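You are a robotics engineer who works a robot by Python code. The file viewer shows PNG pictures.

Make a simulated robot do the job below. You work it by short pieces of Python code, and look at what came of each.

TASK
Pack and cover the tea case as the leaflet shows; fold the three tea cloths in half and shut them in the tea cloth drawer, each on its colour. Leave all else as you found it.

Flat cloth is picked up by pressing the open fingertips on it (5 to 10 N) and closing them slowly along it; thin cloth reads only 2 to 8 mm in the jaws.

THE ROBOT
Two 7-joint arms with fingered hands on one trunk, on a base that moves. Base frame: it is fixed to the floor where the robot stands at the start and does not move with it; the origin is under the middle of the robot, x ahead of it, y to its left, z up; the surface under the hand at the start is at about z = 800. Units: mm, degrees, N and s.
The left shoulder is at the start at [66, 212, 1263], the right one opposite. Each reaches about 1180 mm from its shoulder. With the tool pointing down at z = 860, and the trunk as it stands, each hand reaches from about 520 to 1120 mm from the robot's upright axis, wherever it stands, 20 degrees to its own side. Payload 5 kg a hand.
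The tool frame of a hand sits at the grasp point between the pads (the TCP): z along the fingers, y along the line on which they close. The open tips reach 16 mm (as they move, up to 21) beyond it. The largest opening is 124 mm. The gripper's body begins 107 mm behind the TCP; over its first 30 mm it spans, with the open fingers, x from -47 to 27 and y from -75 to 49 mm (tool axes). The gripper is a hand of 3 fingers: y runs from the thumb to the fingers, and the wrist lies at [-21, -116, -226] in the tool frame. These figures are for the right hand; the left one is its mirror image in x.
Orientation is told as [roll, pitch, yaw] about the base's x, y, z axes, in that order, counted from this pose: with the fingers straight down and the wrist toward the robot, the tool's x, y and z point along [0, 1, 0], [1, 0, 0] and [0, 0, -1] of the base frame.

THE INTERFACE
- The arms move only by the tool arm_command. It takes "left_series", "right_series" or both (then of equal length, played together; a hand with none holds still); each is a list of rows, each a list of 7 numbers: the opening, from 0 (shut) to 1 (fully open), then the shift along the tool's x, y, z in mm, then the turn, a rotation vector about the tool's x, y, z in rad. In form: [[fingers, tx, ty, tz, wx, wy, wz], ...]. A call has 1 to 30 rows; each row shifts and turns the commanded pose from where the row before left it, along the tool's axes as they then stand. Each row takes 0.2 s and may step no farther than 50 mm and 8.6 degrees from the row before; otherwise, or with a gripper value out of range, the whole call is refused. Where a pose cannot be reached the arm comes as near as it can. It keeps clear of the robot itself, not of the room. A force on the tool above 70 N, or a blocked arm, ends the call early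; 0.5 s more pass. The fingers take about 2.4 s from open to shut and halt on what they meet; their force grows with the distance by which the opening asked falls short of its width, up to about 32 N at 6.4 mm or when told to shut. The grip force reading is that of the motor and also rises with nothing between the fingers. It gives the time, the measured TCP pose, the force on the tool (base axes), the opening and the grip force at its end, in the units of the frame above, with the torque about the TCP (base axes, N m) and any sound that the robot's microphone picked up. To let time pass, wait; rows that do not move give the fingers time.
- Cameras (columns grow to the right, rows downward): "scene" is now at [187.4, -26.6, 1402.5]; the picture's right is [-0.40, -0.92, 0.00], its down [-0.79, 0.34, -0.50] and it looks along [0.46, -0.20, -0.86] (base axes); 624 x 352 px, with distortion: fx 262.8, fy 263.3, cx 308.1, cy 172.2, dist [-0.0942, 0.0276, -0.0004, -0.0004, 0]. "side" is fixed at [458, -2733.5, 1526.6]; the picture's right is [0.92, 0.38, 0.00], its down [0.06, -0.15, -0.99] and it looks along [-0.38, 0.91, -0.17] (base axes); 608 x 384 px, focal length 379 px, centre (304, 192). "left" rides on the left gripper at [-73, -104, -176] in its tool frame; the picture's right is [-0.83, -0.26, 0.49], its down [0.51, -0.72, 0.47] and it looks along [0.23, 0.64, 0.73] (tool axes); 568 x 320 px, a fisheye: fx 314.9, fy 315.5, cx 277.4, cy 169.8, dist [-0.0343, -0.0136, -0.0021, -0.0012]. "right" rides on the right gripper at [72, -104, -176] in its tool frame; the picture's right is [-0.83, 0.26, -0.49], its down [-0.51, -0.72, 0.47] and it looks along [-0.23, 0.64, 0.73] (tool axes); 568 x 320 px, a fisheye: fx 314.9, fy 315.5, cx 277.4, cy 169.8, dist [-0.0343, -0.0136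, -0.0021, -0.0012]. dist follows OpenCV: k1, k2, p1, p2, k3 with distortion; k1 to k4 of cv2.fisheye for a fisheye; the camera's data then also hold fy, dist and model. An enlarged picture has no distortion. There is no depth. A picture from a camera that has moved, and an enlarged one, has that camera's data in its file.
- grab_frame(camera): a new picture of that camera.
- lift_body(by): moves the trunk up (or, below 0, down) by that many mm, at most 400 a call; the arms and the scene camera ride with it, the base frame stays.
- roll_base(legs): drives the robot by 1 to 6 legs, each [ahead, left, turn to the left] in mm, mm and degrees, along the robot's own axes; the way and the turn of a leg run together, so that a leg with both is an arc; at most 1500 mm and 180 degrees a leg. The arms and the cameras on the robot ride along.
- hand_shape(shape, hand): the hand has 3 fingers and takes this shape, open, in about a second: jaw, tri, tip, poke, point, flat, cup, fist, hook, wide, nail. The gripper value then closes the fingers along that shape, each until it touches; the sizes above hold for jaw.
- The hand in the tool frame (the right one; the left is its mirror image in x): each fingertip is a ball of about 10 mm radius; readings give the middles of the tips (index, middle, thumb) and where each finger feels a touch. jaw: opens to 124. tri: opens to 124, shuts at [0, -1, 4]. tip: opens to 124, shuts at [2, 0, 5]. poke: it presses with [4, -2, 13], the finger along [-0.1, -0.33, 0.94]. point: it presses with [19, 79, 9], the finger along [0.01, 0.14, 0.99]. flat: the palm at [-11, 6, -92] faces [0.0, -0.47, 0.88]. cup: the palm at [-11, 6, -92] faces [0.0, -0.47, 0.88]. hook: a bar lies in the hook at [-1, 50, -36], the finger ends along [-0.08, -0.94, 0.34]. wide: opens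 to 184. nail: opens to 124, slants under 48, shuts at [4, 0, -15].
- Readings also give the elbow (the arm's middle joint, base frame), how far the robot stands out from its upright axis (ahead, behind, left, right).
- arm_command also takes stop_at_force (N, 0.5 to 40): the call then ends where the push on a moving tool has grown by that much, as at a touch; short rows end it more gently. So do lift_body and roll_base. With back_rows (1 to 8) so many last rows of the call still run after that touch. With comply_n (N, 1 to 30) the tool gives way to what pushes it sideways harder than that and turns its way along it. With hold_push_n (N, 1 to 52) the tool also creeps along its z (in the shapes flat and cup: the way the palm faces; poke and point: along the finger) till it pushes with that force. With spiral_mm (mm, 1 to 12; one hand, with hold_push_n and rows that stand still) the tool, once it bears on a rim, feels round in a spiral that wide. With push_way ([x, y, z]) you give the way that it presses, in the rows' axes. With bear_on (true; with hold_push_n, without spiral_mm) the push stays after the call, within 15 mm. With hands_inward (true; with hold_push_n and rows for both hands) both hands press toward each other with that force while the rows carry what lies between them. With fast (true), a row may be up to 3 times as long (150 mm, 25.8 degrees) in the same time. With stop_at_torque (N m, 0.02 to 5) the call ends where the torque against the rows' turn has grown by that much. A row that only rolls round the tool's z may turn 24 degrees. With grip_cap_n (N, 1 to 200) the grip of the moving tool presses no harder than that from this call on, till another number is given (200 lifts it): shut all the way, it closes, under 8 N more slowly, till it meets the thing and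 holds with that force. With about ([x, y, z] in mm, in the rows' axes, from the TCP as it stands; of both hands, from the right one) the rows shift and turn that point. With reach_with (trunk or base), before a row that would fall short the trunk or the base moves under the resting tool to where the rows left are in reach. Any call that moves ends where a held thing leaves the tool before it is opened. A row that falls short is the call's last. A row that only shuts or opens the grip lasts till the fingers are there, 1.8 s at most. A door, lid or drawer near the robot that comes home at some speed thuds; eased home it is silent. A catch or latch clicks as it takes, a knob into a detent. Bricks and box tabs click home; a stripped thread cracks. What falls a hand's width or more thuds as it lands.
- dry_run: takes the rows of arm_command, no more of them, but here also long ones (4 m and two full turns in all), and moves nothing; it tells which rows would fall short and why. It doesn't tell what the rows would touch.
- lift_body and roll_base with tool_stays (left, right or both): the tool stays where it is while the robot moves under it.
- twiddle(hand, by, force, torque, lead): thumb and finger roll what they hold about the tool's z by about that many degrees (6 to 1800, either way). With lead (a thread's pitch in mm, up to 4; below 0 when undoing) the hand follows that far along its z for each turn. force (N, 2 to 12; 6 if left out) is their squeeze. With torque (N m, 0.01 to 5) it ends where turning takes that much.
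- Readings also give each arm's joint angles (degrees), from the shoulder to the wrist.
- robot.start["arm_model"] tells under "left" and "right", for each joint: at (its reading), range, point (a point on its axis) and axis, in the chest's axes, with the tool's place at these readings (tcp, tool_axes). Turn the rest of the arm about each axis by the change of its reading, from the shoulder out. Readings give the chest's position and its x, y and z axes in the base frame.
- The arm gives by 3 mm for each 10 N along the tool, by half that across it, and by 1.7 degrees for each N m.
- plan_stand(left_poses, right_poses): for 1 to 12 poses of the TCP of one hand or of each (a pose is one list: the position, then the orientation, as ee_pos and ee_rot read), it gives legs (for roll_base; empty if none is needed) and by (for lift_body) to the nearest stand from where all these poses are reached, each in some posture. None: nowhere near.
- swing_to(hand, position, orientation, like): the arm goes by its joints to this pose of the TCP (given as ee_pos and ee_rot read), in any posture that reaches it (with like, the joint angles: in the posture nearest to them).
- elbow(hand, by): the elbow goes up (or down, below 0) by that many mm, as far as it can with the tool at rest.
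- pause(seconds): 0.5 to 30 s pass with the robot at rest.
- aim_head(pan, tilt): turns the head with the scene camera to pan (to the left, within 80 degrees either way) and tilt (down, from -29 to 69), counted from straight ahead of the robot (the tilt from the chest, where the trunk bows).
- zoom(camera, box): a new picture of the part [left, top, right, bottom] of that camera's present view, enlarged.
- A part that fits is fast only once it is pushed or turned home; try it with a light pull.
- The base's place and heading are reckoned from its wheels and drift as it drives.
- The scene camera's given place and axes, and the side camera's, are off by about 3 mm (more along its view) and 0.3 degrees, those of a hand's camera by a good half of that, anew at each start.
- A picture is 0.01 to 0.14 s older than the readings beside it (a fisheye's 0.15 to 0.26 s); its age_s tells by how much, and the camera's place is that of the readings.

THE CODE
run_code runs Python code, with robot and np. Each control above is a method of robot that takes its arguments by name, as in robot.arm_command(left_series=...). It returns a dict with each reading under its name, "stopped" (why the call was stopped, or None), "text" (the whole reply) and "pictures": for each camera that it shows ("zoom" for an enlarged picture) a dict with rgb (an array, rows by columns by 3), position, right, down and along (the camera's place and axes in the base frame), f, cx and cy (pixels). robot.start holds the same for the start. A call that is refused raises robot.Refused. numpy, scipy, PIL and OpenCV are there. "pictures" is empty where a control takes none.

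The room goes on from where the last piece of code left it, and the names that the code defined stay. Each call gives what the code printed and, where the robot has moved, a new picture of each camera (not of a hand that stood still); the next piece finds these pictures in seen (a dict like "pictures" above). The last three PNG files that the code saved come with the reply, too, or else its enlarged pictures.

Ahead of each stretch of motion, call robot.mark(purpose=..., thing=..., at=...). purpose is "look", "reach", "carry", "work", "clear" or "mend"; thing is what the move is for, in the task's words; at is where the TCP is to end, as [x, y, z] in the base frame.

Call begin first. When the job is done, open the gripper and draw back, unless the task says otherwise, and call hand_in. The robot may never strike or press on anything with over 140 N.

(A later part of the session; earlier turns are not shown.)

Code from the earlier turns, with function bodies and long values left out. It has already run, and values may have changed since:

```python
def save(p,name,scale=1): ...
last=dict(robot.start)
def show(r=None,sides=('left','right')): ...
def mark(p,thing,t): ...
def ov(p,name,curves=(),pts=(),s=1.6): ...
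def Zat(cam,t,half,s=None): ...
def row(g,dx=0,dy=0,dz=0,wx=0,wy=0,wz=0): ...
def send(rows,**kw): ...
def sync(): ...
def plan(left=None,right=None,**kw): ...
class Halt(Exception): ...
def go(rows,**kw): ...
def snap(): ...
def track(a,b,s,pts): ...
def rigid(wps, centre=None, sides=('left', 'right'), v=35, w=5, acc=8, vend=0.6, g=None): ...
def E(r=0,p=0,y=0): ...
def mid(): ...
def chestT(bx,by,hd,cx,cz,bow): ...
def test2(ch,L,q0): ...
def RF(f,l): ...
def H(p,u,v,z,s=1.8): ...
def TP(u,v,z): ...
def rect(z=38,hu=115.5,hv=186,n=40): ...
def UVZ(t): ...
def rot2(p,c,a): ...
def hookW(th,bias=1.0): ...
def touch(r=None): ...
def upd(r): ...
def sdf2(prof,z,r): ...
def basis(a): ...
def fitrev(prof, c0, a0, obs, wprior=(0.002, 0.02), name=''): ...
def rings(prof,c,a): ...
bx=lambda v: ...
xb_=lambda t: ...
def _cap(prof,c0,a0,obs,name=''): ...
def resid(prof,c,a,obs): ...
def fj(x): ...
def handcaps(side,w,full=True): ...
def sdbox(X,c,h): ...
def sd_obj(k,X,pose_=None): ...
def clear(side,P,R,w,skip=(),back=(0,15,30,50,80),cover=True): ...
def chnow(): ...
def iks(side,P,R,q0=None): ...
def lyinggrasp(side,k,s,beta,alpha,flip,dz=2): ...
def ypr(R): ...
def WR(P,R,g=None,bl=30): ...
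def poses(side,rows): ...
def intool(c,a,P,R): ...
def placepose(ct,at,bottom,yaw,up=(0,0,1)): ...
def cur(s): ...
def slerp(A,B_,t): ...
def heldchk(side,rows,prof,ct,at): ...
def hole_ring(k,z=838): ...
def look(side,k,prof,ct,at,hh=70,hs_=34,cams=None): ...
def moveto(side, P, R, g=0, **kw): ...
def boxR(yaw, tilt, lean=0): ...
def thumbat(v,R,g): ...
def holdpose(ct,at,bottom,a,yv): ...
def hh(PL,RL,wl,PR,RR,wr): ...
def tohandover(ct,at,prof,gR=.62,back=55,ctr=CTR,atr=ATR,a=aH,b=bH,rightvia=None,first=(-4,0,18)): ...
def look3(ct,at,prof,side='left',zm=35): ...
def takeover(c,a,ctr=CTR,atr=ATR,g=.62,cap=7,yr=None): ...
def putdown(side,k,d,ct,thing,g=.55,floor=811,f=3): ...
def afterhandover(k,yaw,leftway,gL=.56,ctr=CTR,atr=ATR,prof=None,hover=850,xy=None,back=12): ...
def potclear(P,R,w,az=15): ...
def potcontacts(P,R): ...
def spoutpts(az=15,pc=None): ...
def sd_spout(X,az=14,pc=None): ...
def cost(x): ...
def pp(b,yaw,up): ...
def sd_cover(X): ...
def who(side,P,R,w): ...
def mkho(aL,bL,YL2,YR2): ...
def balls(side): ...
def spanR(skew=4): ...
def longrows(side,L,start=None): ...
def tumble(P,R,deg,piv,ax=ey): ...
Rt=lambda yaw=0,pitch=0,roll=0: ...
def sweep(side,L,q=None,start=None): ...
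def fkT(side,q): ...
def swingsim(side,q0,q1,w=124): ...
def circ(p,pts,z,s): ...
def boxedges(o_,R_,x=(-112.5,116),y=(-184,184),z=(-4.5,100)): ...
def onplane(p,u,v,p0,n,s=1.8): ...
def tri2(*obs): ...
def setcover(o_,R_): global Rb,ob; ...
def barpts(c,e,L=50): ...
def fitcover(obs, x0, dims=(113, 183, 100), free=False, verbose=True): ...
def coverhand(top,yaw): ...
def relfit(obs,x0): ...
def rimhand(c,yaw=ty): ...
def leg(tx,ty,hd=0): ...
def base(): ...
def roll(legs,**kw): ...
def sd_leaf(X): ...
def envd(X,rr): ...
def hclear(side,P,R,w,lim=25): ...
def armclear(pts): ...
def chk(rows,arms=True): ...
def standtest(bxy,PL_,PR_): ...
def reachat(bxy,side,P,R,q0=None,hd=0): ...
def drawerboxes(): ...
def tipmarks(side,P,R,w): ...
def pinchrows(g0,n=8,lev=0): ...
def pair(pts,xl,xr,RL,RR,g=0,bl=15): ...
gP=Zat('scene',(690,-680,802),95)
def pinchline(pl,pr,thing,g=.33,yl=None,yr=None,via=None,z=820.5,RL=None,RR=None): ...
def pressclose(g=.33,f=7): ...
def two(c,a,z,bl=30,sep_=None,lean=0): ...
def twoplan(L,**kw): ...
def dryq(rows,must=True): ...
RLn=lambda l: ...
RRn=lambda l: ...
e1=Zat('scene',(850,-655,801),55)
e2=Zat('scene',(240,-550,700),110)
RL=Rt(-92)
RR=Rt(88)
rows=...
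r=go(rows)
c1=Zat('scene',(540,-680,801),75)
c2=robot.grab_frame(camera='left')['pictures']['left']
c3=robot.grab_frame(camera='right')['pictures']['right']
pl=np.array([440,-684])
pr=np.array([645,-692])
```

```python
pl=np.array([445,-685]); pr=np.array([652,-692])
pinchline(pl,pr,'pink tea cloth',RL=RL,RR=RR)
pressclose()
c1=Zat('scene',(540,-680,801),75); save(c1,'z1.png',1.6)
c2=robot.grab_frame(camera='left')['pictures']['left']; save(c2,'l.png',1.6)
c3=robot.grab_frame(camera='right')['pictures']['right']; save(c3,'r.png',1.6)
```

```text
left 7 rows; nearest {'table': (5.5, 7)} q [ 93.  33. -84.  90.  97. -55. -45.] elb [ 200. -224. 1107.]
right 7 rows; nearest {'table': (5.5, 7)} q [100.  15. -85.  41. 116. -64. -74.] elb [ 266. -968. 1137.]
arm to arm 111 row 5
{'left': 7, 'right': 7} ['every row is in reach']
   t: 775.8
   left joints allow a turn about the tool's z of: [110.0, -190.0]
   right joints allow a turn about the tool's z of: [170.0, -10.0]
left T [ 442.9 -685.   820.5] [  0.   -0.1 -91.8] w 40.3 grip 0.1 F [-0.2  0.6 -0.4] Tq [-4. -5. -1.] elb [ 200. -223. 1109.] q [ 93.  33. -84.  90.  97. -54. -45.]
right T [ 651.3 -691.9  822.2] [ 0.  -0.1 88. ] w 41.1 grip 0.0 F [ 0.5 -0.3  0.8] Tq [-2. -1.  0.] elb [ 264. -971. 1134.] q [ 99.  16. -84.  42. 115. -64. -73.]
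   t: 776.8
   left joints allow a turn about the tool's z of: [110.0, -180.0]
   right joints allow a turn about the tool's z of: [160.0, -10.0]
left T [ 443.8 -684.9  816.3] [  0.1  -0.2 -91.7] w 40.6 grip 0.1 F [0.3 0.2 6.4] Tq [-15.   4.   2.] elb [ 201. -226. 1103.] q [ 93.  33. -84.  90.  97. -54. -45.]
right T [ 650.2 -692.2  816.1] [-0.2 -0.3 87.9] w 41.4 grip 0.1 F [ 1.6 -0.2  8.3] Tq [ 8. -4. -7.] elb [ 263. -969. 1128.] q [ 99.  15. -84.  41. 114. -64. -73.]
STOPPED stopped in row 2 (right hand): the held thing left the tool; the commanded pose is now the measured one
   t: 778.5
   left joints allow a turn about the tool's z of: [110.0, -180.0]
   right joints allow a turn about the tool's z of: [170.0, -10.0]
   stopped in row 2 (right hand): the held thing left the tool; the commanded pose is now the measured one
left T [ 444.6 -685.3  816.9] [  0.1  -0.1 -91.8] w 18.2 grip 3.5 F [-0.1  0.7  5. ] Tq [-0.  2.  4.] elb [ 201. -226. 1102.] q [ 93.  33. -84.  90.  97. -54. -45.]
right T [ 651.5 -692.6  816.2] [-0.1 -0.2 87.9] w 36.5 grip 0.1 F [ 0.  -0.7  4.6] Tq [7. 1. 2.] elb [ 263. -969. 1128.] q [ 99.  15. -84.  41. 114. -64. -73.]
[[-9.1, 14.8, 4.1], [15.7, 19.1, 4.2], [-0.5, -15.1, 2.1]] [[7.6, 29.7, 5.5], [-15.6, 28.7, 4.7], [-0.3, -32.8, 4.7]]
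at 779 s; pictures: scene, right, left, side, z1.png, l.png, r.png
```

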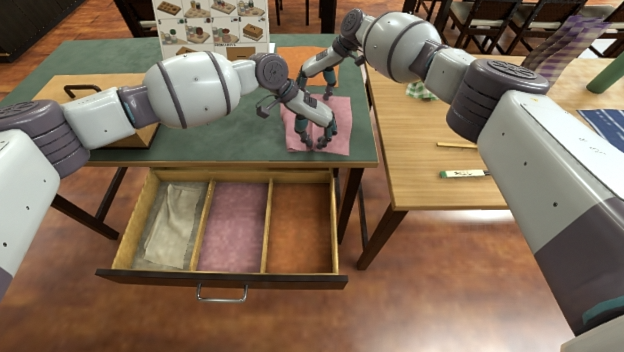

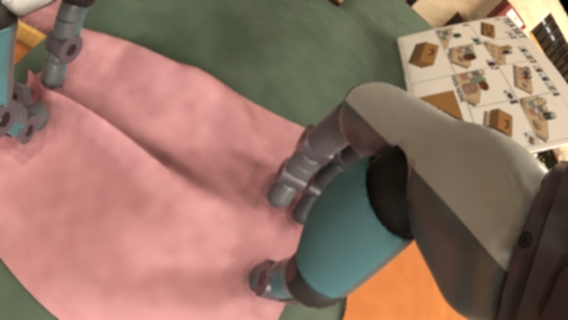

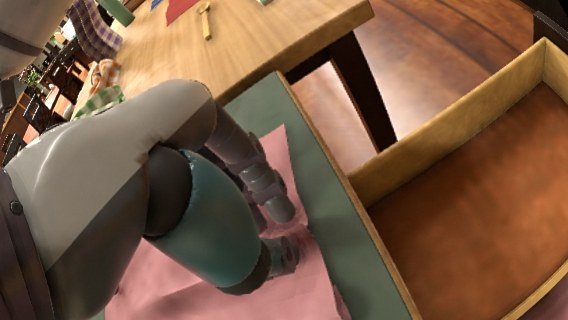

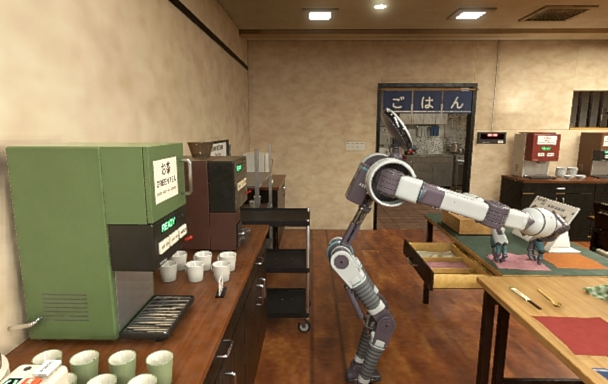

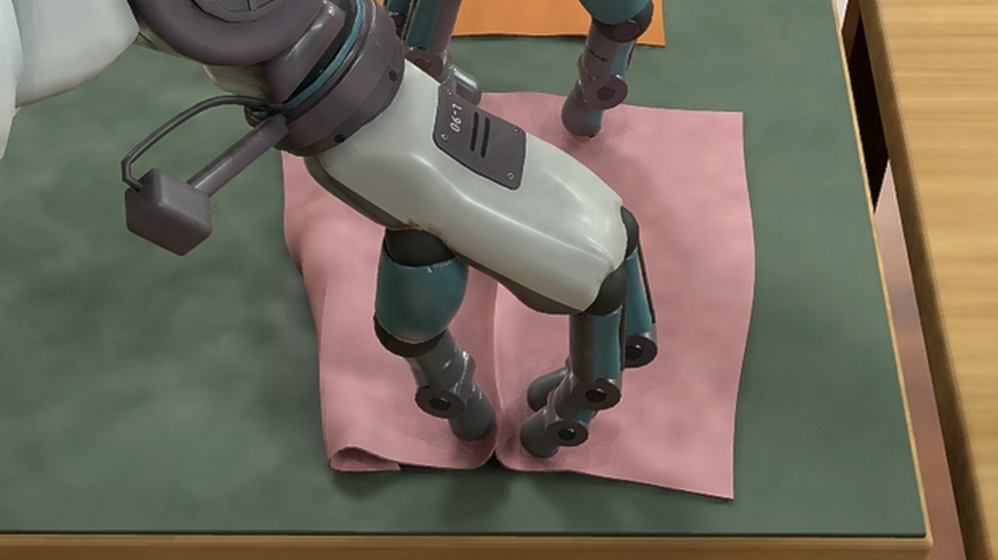

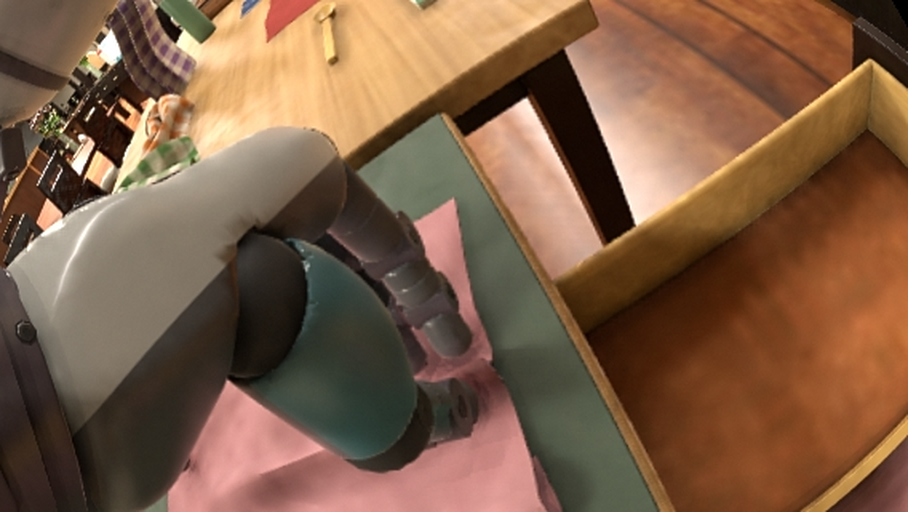

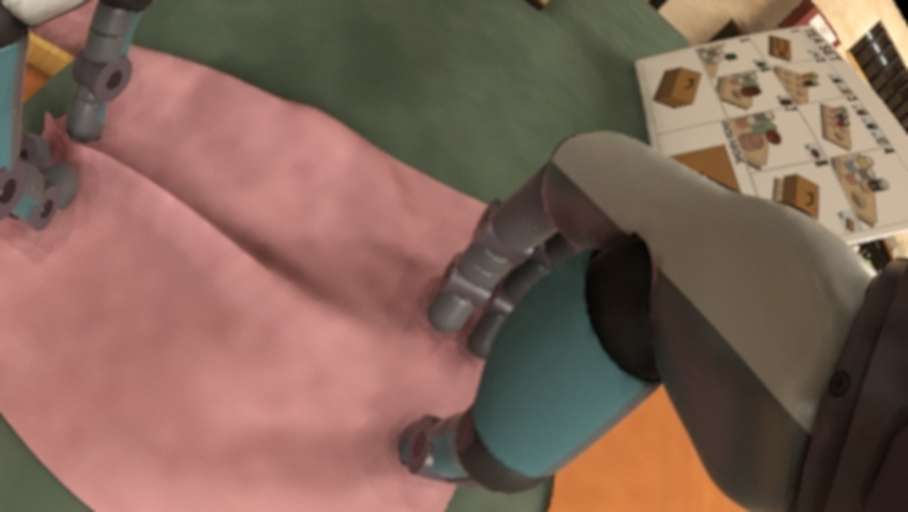

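```python
gl,gr=last['left_width']/124,last['right_width']/124
r=send({'left':[row(gl)]*2,'right':[row(gr)]*2},hold_push_n=7); show(r)
if r['stopped']: raise Halt('press')
r=send({'left':pinchrows(gl,9),'right':pinchrows(gr,9)},hold_push_n=7); show(r); print(last['left_fingertips'],last['right_fingertips'])
c1=Zat('scene',(540,-680,801),75); save(c1,'z1.png',1.6)
c2=robot.grab_frame(camera='left')['pictures']['left']; save(c2,'l.png',1.6)
c3=robot.grab_frame(camera='right')['pictures']['right']; save(c3,'r.png',1.6)
```

```text
t: 780.0
   left joints allow a turn about the tool's z of: [110.0, -180.0]
   right joints allow a turn about the tool's z of: [170.0, -10.0]
left T [ 445.1 -685.   816.6] [  0.2  -0.1 -91.8] w 17.4 grip 0.0 F [-1.1  0.1  8.5] Tq [ 2.  4. -1.] elb [ 204. -225. 1105.] q [ 93.  33. -84.  89.  97. -54. -45.]
right T [ 649.6 -691.5  816.1] [-0.1 -0.2 88. ] w 31.8 grip 0.1 F [ 0.4 -0.1  5.7] Tq [ 3. -0.  5.] elb [ 263. -969. 1128.] q [ 99.  15. -84.  41. 114. -64. -73.]
   t: 784.7
   left joints allow a turn about the tool's z of: [110.0, -180.0]
   right joints allow a turn about the tool's z of: [160.0, -10.0]
left T [ 445.2 -684.3  816.6] [  0.2  -0.2 -91.8] w 4.2 grip 25.6 F [1.3 0.6 7.5] Tq [-9.  6.  1.] elb [ 201. -227. 1104.] q [ 93.  33. -84.  89.  97. -54. -45.]
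right T [ 650.  -690.9  815.1] [ 0.  -0.2 88. ] w 4.0 grip 25.3 F [-2.4 -1.5  8.3] Tq [ 6. 10.  5.] elb [ 264. -970. 1129.] q [ 99.  15. -84.  41. 114. -65. -74.]
[[-10.3, 9.3, 3.2], [14.8, 7.3, 2.1], [-0.3, -7.8, 1.9]] [[7.1, 11.4, 4.7], [-15.2, 6.9, 1.7], [1.5, -5.1, 0.4]]
at 787 s; pictures: scene, right, left, side, z1.png, l.png, r.png
```

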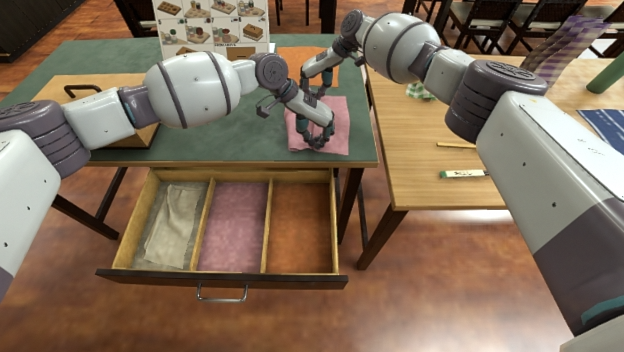

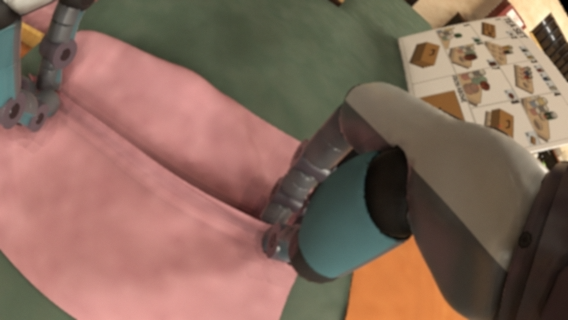

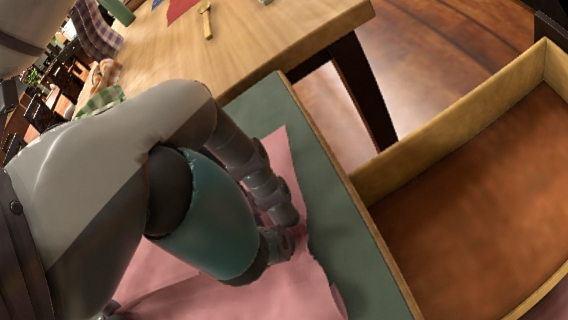

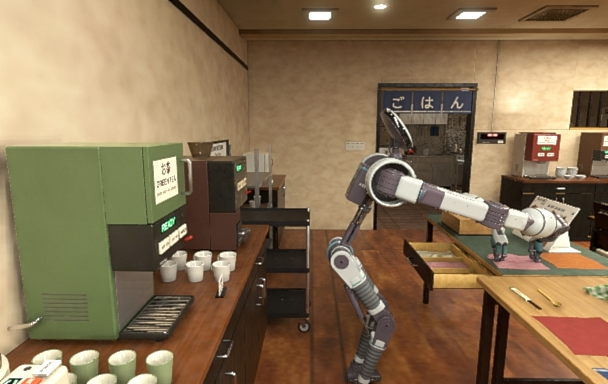

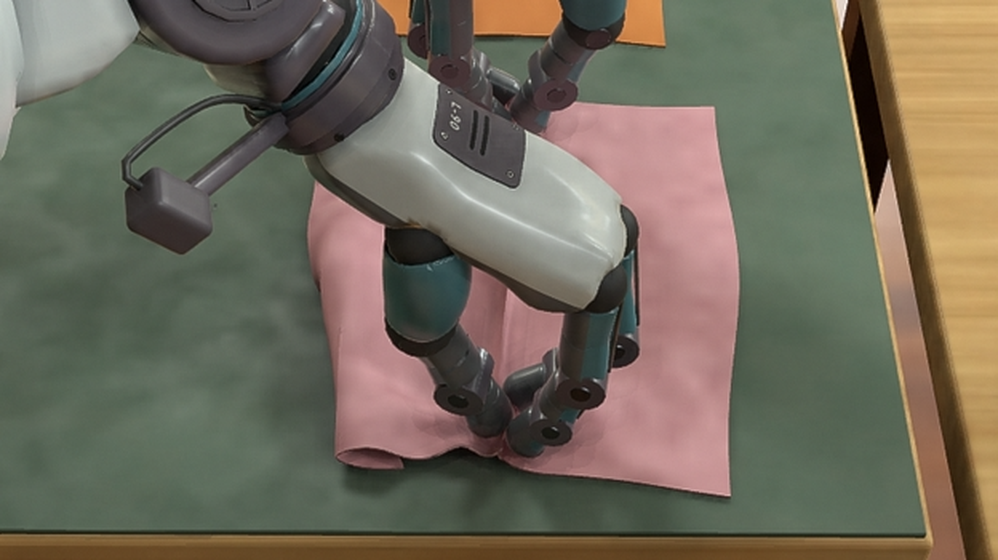

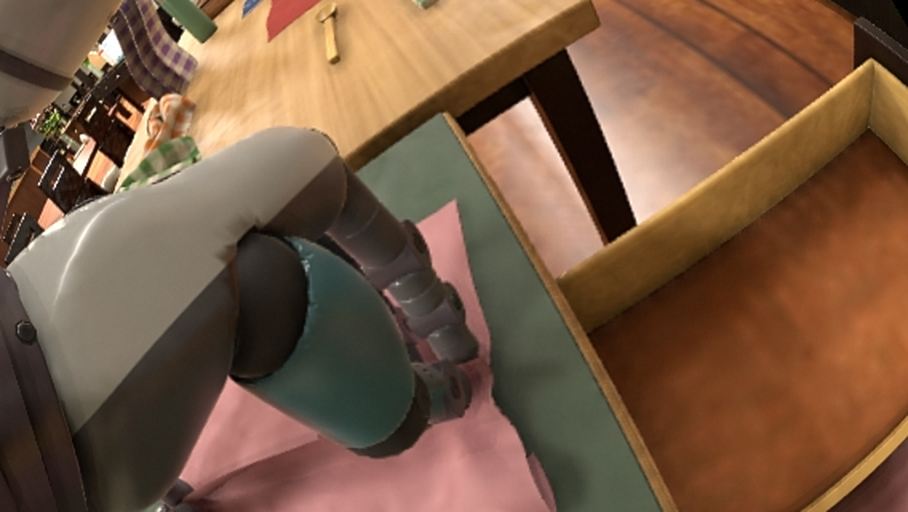

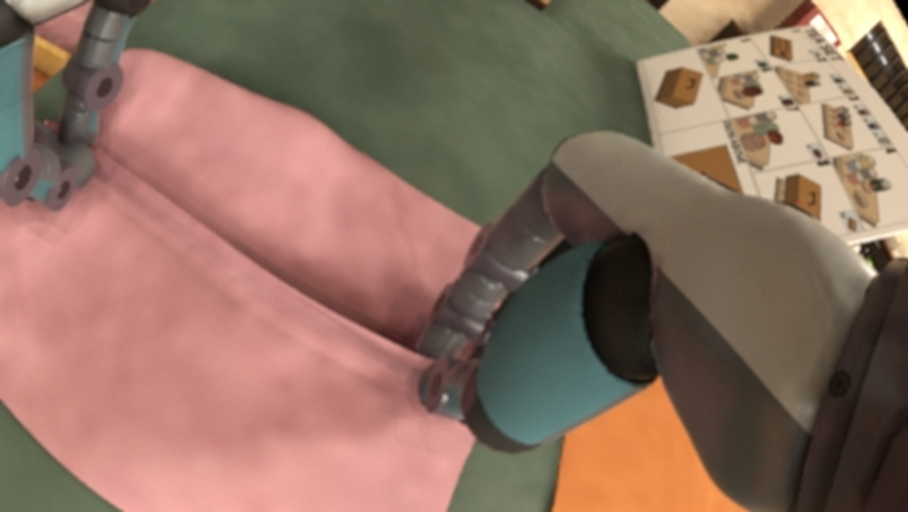

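```python
sync(); sep=207.5
c0=np.array([547.6,-687.6])
rows=twoplan([two(c0,-1.9,850,15,sep_=205.5),two(c0+[0,0],-1.5,915,20),two(c0+[-25,15],0,950)],v=22,acc=6)
chk(rows); dryq(rows)
mark('work','pink tea cloth',(420,-672,950))
r=go(rows); show(r)
c4=Zat('side',(522,-672,880),32); save(c4,'z1.png',1.6)
c1=Zat('scene',(522,-672,880),60); save(c1,'z2.png',1.6)
c2=robot.grab_frame(camera='left')['pictures']['left']; save(c2,'l.png',1.6)
```

```text
left 11 rows; nearest {'table': (7.1, 1)} q [101.  38. -81. 100.  99. -60. -34.] elb [ 195. -188. 1169.]
right 11 rows; nearest {'table': (5.8, 1)} q [107.  21. -84.  56. 114. -68. -62.] elb [  267. -1014.  1196.]
arm to arm 109 row 1
{'left': 11, 'right': 11} ['every row is in reach']
   t: 792.3
   left joints allow a turn about the tool's z of: [120.0, -180.0]
   right joints allow a turn about the tool's z of: [210.0, -40.0]
left T [ 418.7 -671.8  946.3] [ -0.2  -0.1 -90.3] w 4.1 grip 24.7 F [ 1.6  0.  -0.8] Tq [ 1. -3. -1.] elb [ 199. -185. 1164.] q [100.  38. -81. 100.  98. -60. -34.]
right T [ 628.7 -673.2  948.4] [-0.1 -0.2 90. ] w 3.9 grip 25.1 F [-2.3 -0.5  0.8] Tq [-1.  6.  0.] elb [  266. -1016.  1192.] q [106.  21. -84.  56. 114. -68. -62.]
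at 793 s; pictures: scene, right, left, side, z1.png, z2.png, l.png
```

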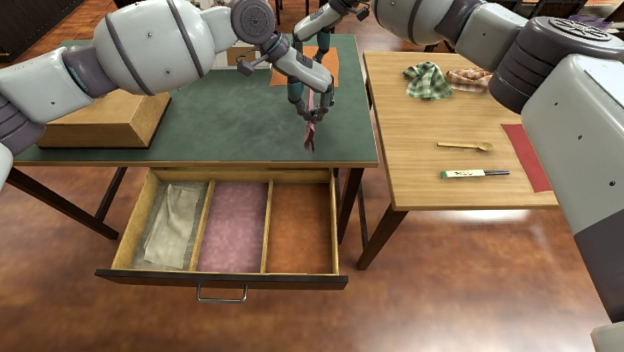

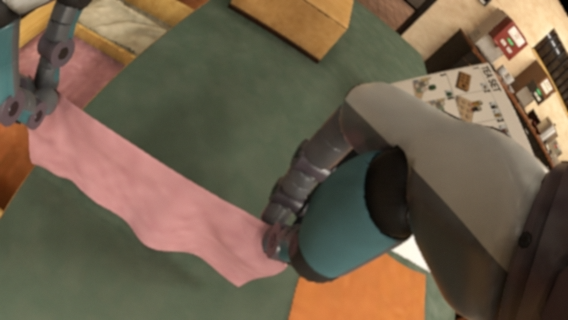

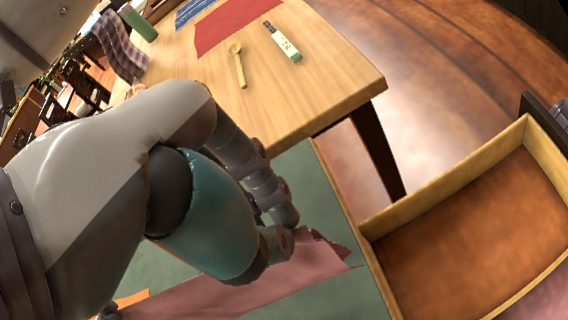

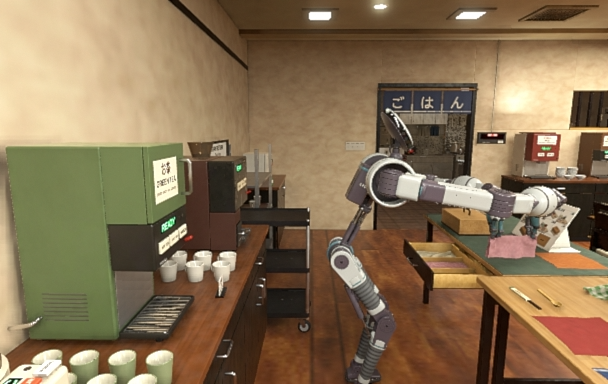

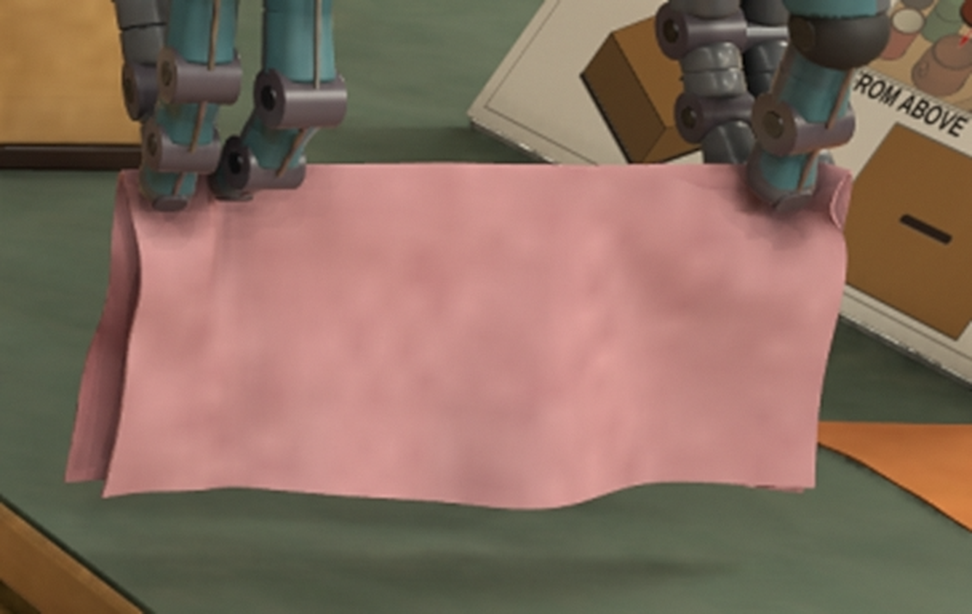

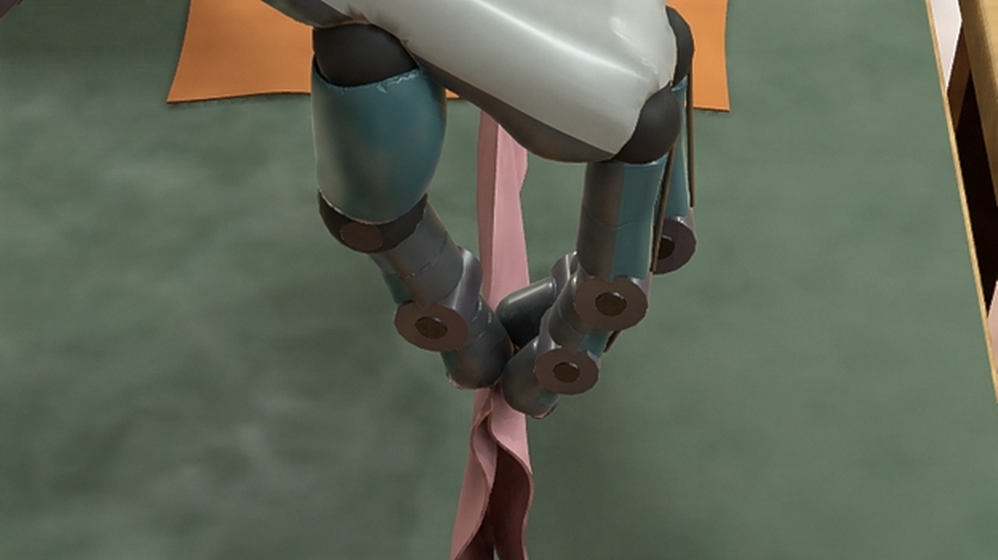

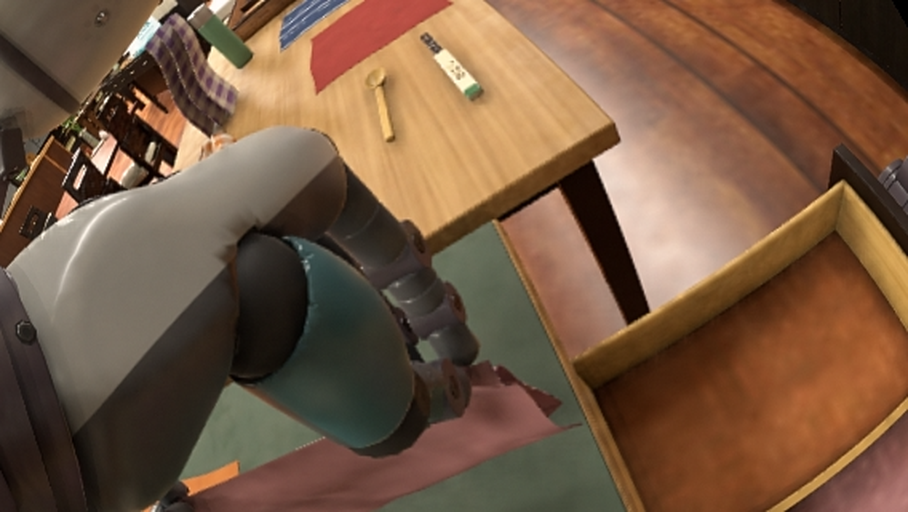

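```python
sep=206; sync()
rows=twoplan([two((330,-590),0,948,50),two((243,-525),0,935,22),two((242,-520),0,870,20),two((242,-520),0,812)],v=28,acc=6)
chk(rows); dryq(rows)
mark('carry','pink tea cloth',(139,-402,708))
r=go(rows); show(r)
c4=Zat('side',(242,-520,760),32); save(c4,'z1.png',1.6)
c1=Zat('scene',(242,-480,740),85); save(c1,'z2.png',1.6)
c3=robot.grab_frame(camera='right')['pictures']['right']; save(c3,'r.png',1.6)
```

```text
left 21 rows; nearest {} q [ 84.  70. -91. 135.  78. -43. -31.] elb [ -22.  -18. 1156.]
right 21 rows; nearest {'table': (19.8, 21)} q [100.  25. -99. 100.  84. -42. -17.] elb [  245. -1049.  1139.]
arm to arm 111 row 21
{'left': 21, 'right': 21} ['every row is in reach']
   t: 798.1
   left joints allow a turn about the tool's z of: [220.0, -30.0]
   right joints allow a turn about the tool's z of: [170.0, -160.0]
left T [ 139.7 -523.2  811.2] [  0.2  -0.1 -89.9] w 4.1 grip 24.4 F [0.1 0.2 1.1] Tq [2. 1. 1.] elb [ -24.  -20. 1154.] q [ 83.  70. -91. 135.  78. -43. -30.]
right T [ 343.1 -518.8  809.5] [ 0.1  0.  89.9] w 3.9 grip 24.6 F [-0.4 -0.8  0.1] Tq [-2.  2.  3.] elb [  243. -1047.  1139.] q [100.  25. -99. 100.  84. -42. -17.]
at 798 s; pictures: scene, right, left, side, z1.png, z2.png, r.png
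```

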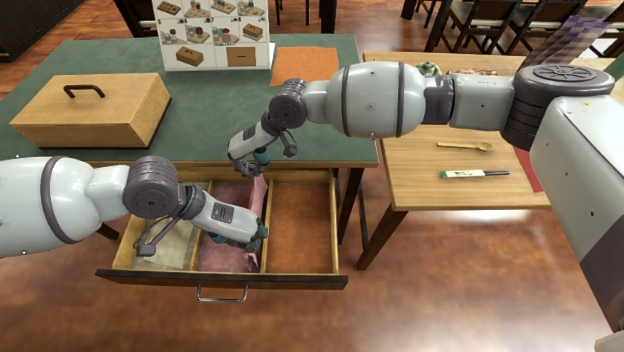

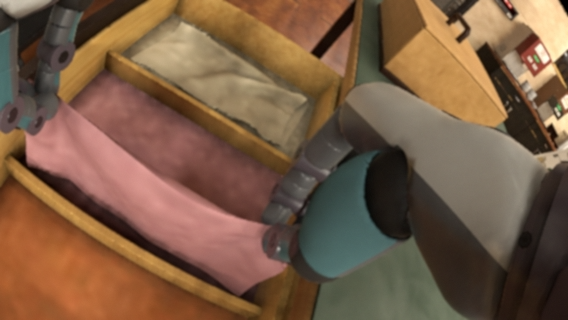

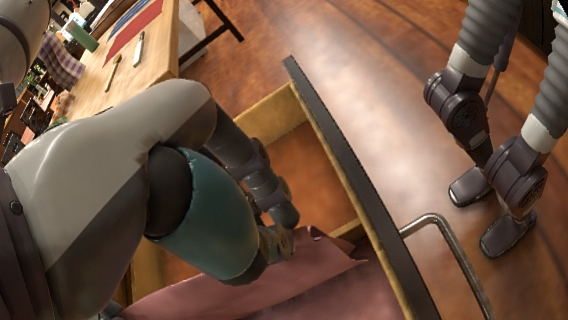

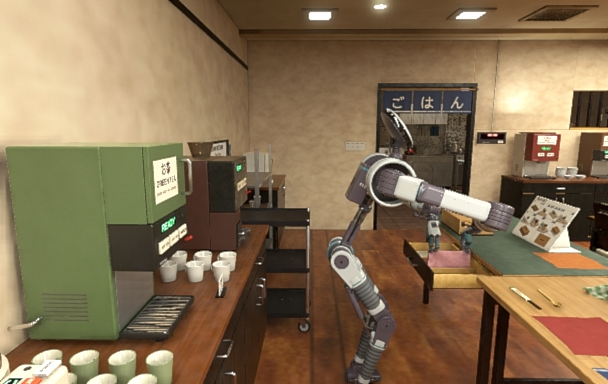

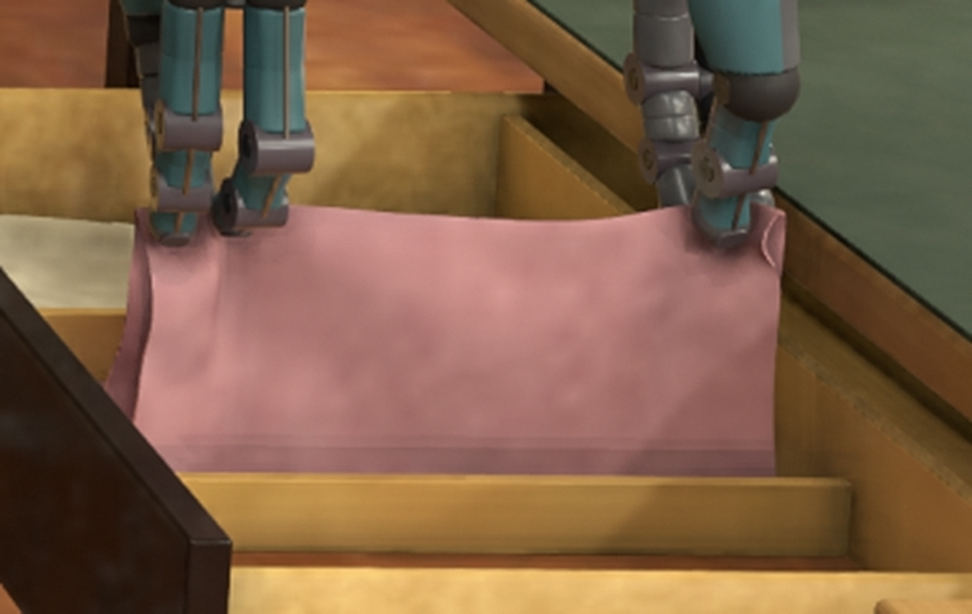

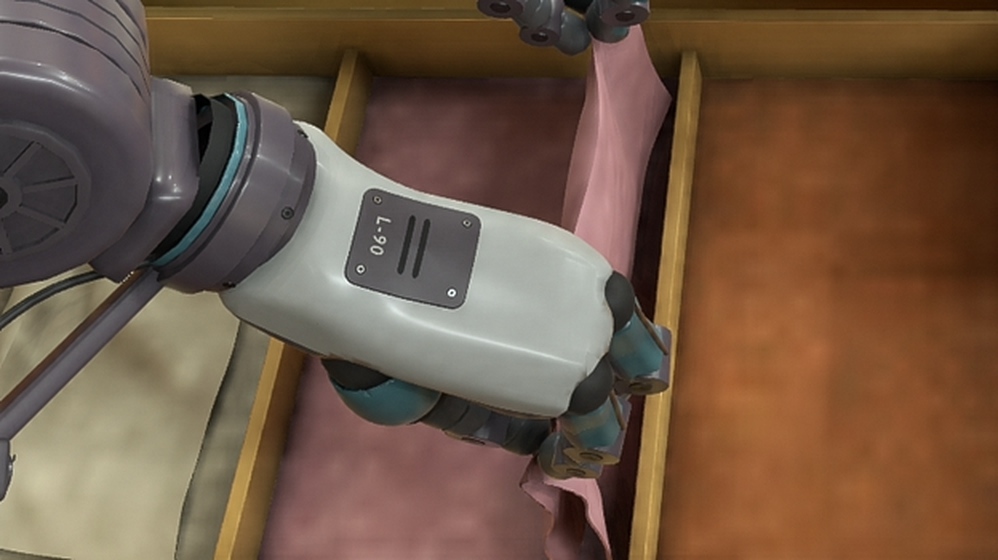

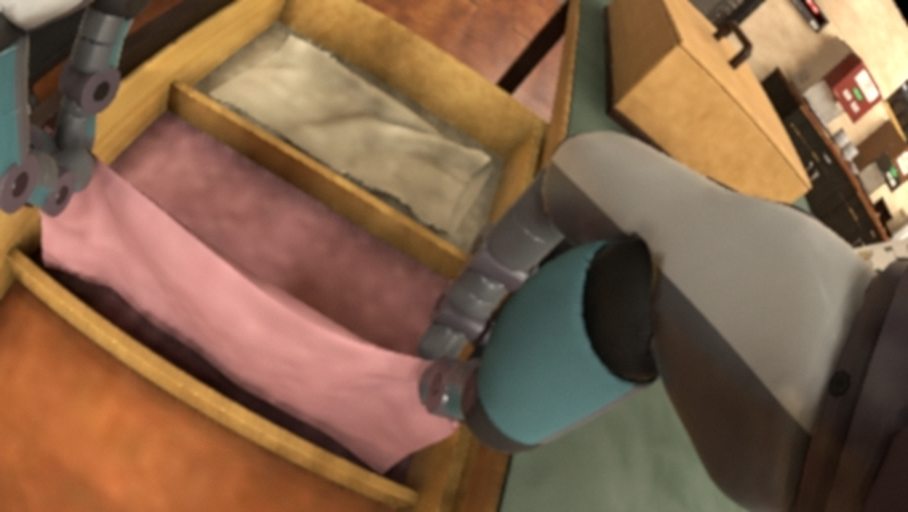

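```python
sep=208; sync()
rows=twoplan([two((242,-518),0,801,8),two((242,-455),0,742,25),two((242,-402),0,707)],v=12,acc=5)
chk(rows); dryq(rows)
r=go(rows); show(r)
c1=Zat('scene',(242,-460,700),85); save(c1,'z1.png',1.6)
c2=robot.grab_frame(camera='left')['pictures']['left']; save(c2,'l.png',1.6)
c3=robot.grab_frame(camera='right')['pictures']['right']; save(c3,'r.png',1.6)
```

```text
left 16 rows; nearest {'dfront': (21.9, 15), 'dfloor': (20.0, 16), 'div1': (18.0, 16)} q [ 76.  77. -95. 122.  94. -35. -62.] elb [ -81.    1. 1169.]
right 16 rows; nearest {'table': (8.0, 16), 'dback': (19.8, 16), 'div1': (7.5, 16), 'dfloor': (20.0, 16)} q [  93.    9. -101.   82.   81.  -37.  -18.] elb [ 252. -922. 1073.]
arm to arm 108 row 1
{'left': 16, 'right': 16} ['every row is in reach']
   t: 802.1
   left joints allow a turn about the tool's z of: [190.0, -20.0]
   right joints allow a turn about the tool's z of: [140.0, -150.0]
left T [ 136.  -401.3  707.6] [  0.2  -0.1 -89.9] w 4.1 grip 24.5 F [2.6 0.1 0. ] Tq [2. 1. 1.] elb [ -83.   -0. 1171.] q [ 77.  77. -96. 122.  94. -34. -62.]
right T [ 346.4 -404.4  705.6] [-0.2  0.1 90. ] w 3.9 grip 25.5 F [-2.4  0.1  0.3] Tq [-1.  3.  0.] elb [ 252. -923. 1070.] q [  93.    9. -102.   82.   80.  -37.  -18.]
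at 802 s; pictures: scene, right, left, side, z1.png, l.png, r.png
```

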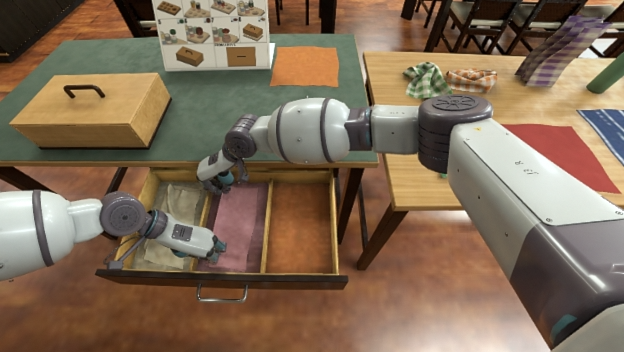

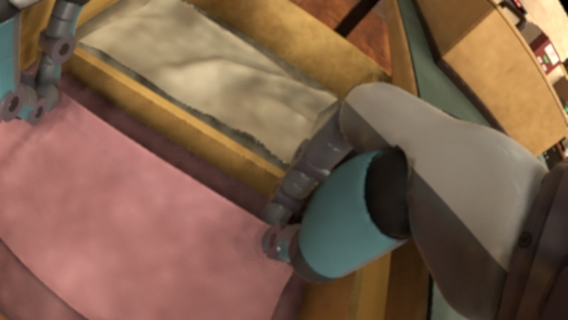

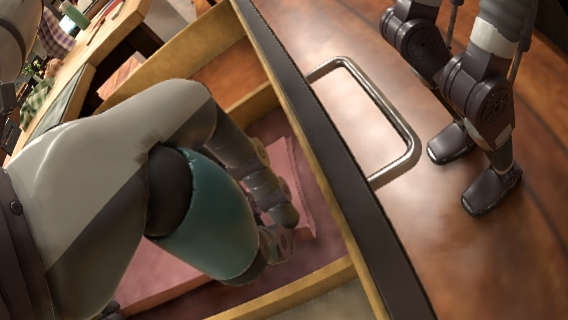

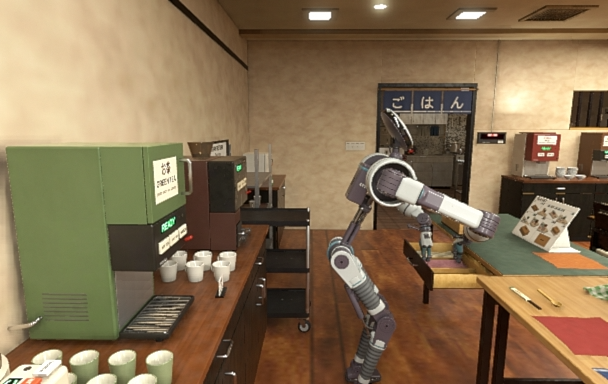

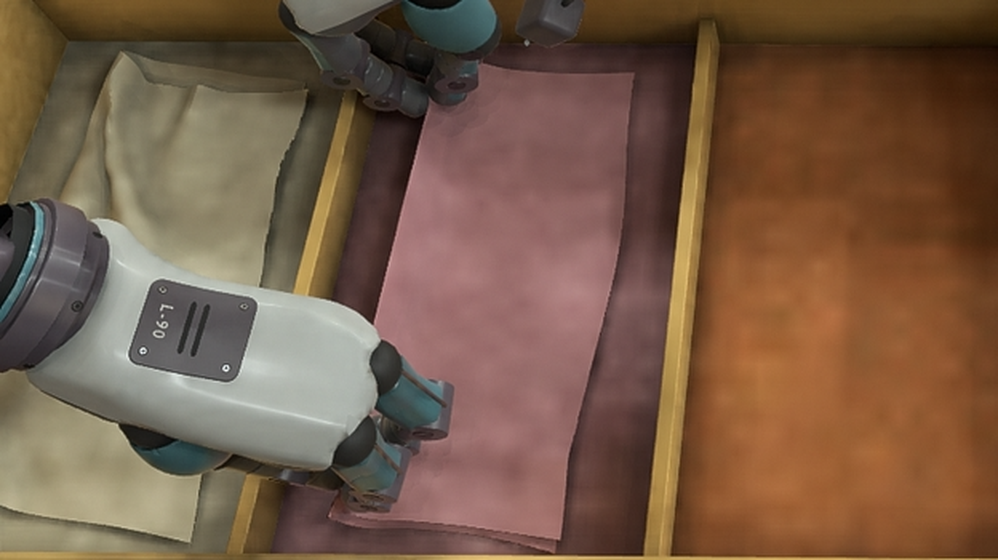

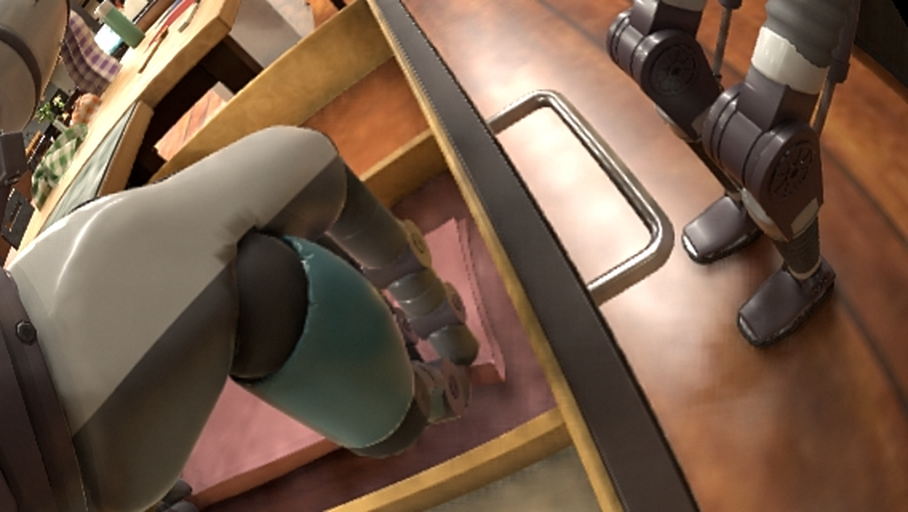

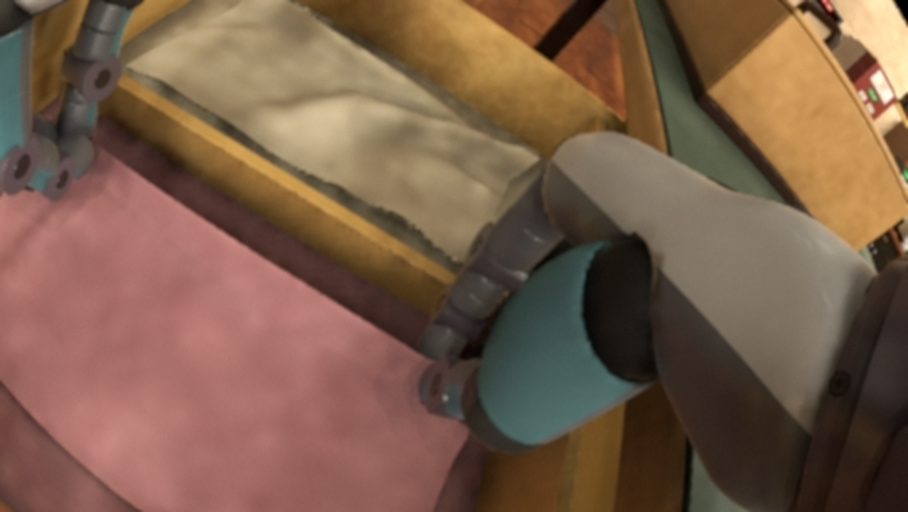

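```python
sync()
r1=plan(left=[WR((138,-401,703),Rt(-90),0.0)],right=[WR((343,-407,704),Rt(90),0.0)],v=6,acc=4)
rows={'left':r1['left']+[row(.09),row(.15),row(.15)],'right':r1['right']+[row(.09,0,-2),row(.15,0,-2),row(.15)]}
chk(rows); dryq(rows)
mark('clear','pink tea cloth',(140,-403,790))
r=go(rows); show(r)
rows=plan(left=[WR((138,-401,740),Rt(-90),.15,10),WR((150,-404,800),Rt(-88),.22)],right=[WR((342,-411,745),Rt(90),.15,10),WR((342,-425,835),Rt(88),.22)],v=22,acc=7)
chk(rows); dryq(rows)
r=go(rows); show(r)
c1=Zat('scene',(242,-460,700),85); save(c1,'z1.png',1.6)
c3=robot.grab_frame(camera='right')['pictures']['right']; save(c3,'r.png',1.6)
```

```text
left 6 rows; nearest {'dfront': (20.5, 1), 'div1': (7.5, 5), 'dfloor': (16.0, 3)} q [ 77.  77. -96. 122.  94. -34. -62.] elb [ -79.    1. 1168.]
right 6 rows; nearest {'table': (8.5, 1), 'dback': (20.5, 1), 'div1': (4.9, 5), 'dfloor': (17.0, 3)} q [  93.   10. -102.   83.   80.  -37.  -18.] elb [ 250. -930. 1072.]
arm to arm 113 row 3
{'left': 6, 'right': 6} ['every row is in reach']
   t: 803.9
   left joints allow a turn about the tool's z of: [190.0, -20.0]
   right joints allow a turn about the tool's z of: [140.0, -150.0]
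left T [ 138.5 -401.3  702.9] [ -0.3   0.4 -90. ] w 19.5 grip 0.2 F [-0.2  0.3 -0.1] Tq [ 0.  0. -1.] elb [ -77.   -1. 1169.] q [ 77.  76. -96. 122.  94. -35. -62.]
right T [ 344.4 -410.2  704.7] [-0.3  0.1 90. ] w 18.8 grip 0.0 F [ 0.6 -0.5 -0.2] Tq [0. 3. 3.] elb [ 251. -931. 1072.] q [  93.   10. -102.   83.   80.  -37.  -18.]
left 10 rows; nearest {'dfront': (21.9, 1), 'div1': (7.8, 1), 'dfloor': (20.5, 1)} q [ 83.  82. -91. 129.  96. -41. -55.] elb [-105.   12. 1206.]
right 10 rows; nearest {'table': (11.9, 1), 'dback': (23.2, 1), 'div1': (10.2, 1), 'dfloor': (22.9, 1)} q [101.  15. -98.  95.  80. -43.  -8.] elb [ 270. -967. 1145.]
arm to arm 116 row 1
{'left': 10, 'right': 10} ['every row is in reach']
   t: 806.3
   left joints allow a turn about the tool's z of: [120.0, -60.0]
   right joints allow a turn about the tool's z of: [170.0, -160.0]
left T [ 151.7 -404.   799.6] [ -0.3   0.5 -87.7] w 25.0 grip 0.1 F [ 0.3 -0.9 -0.5] Tq [-0. -1.  2.] elb [-104.   12. 1202.] q [ 82.  82. -90. 129.  96. -42. -54.]
right T [ 342.6 -424.6  835.8] [ 0.3 -0.1 88.2] w 25.3 grip 0.0 F [ 0.1 -0.9  0. ] Tq [1. 2. 6.] elb [ 271. -968. 1147.] q [102.  15. -98.  95.  81. -44.  -8.]
at 806 s; pictures: scene, right, left, side, z1.png, r.png
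```

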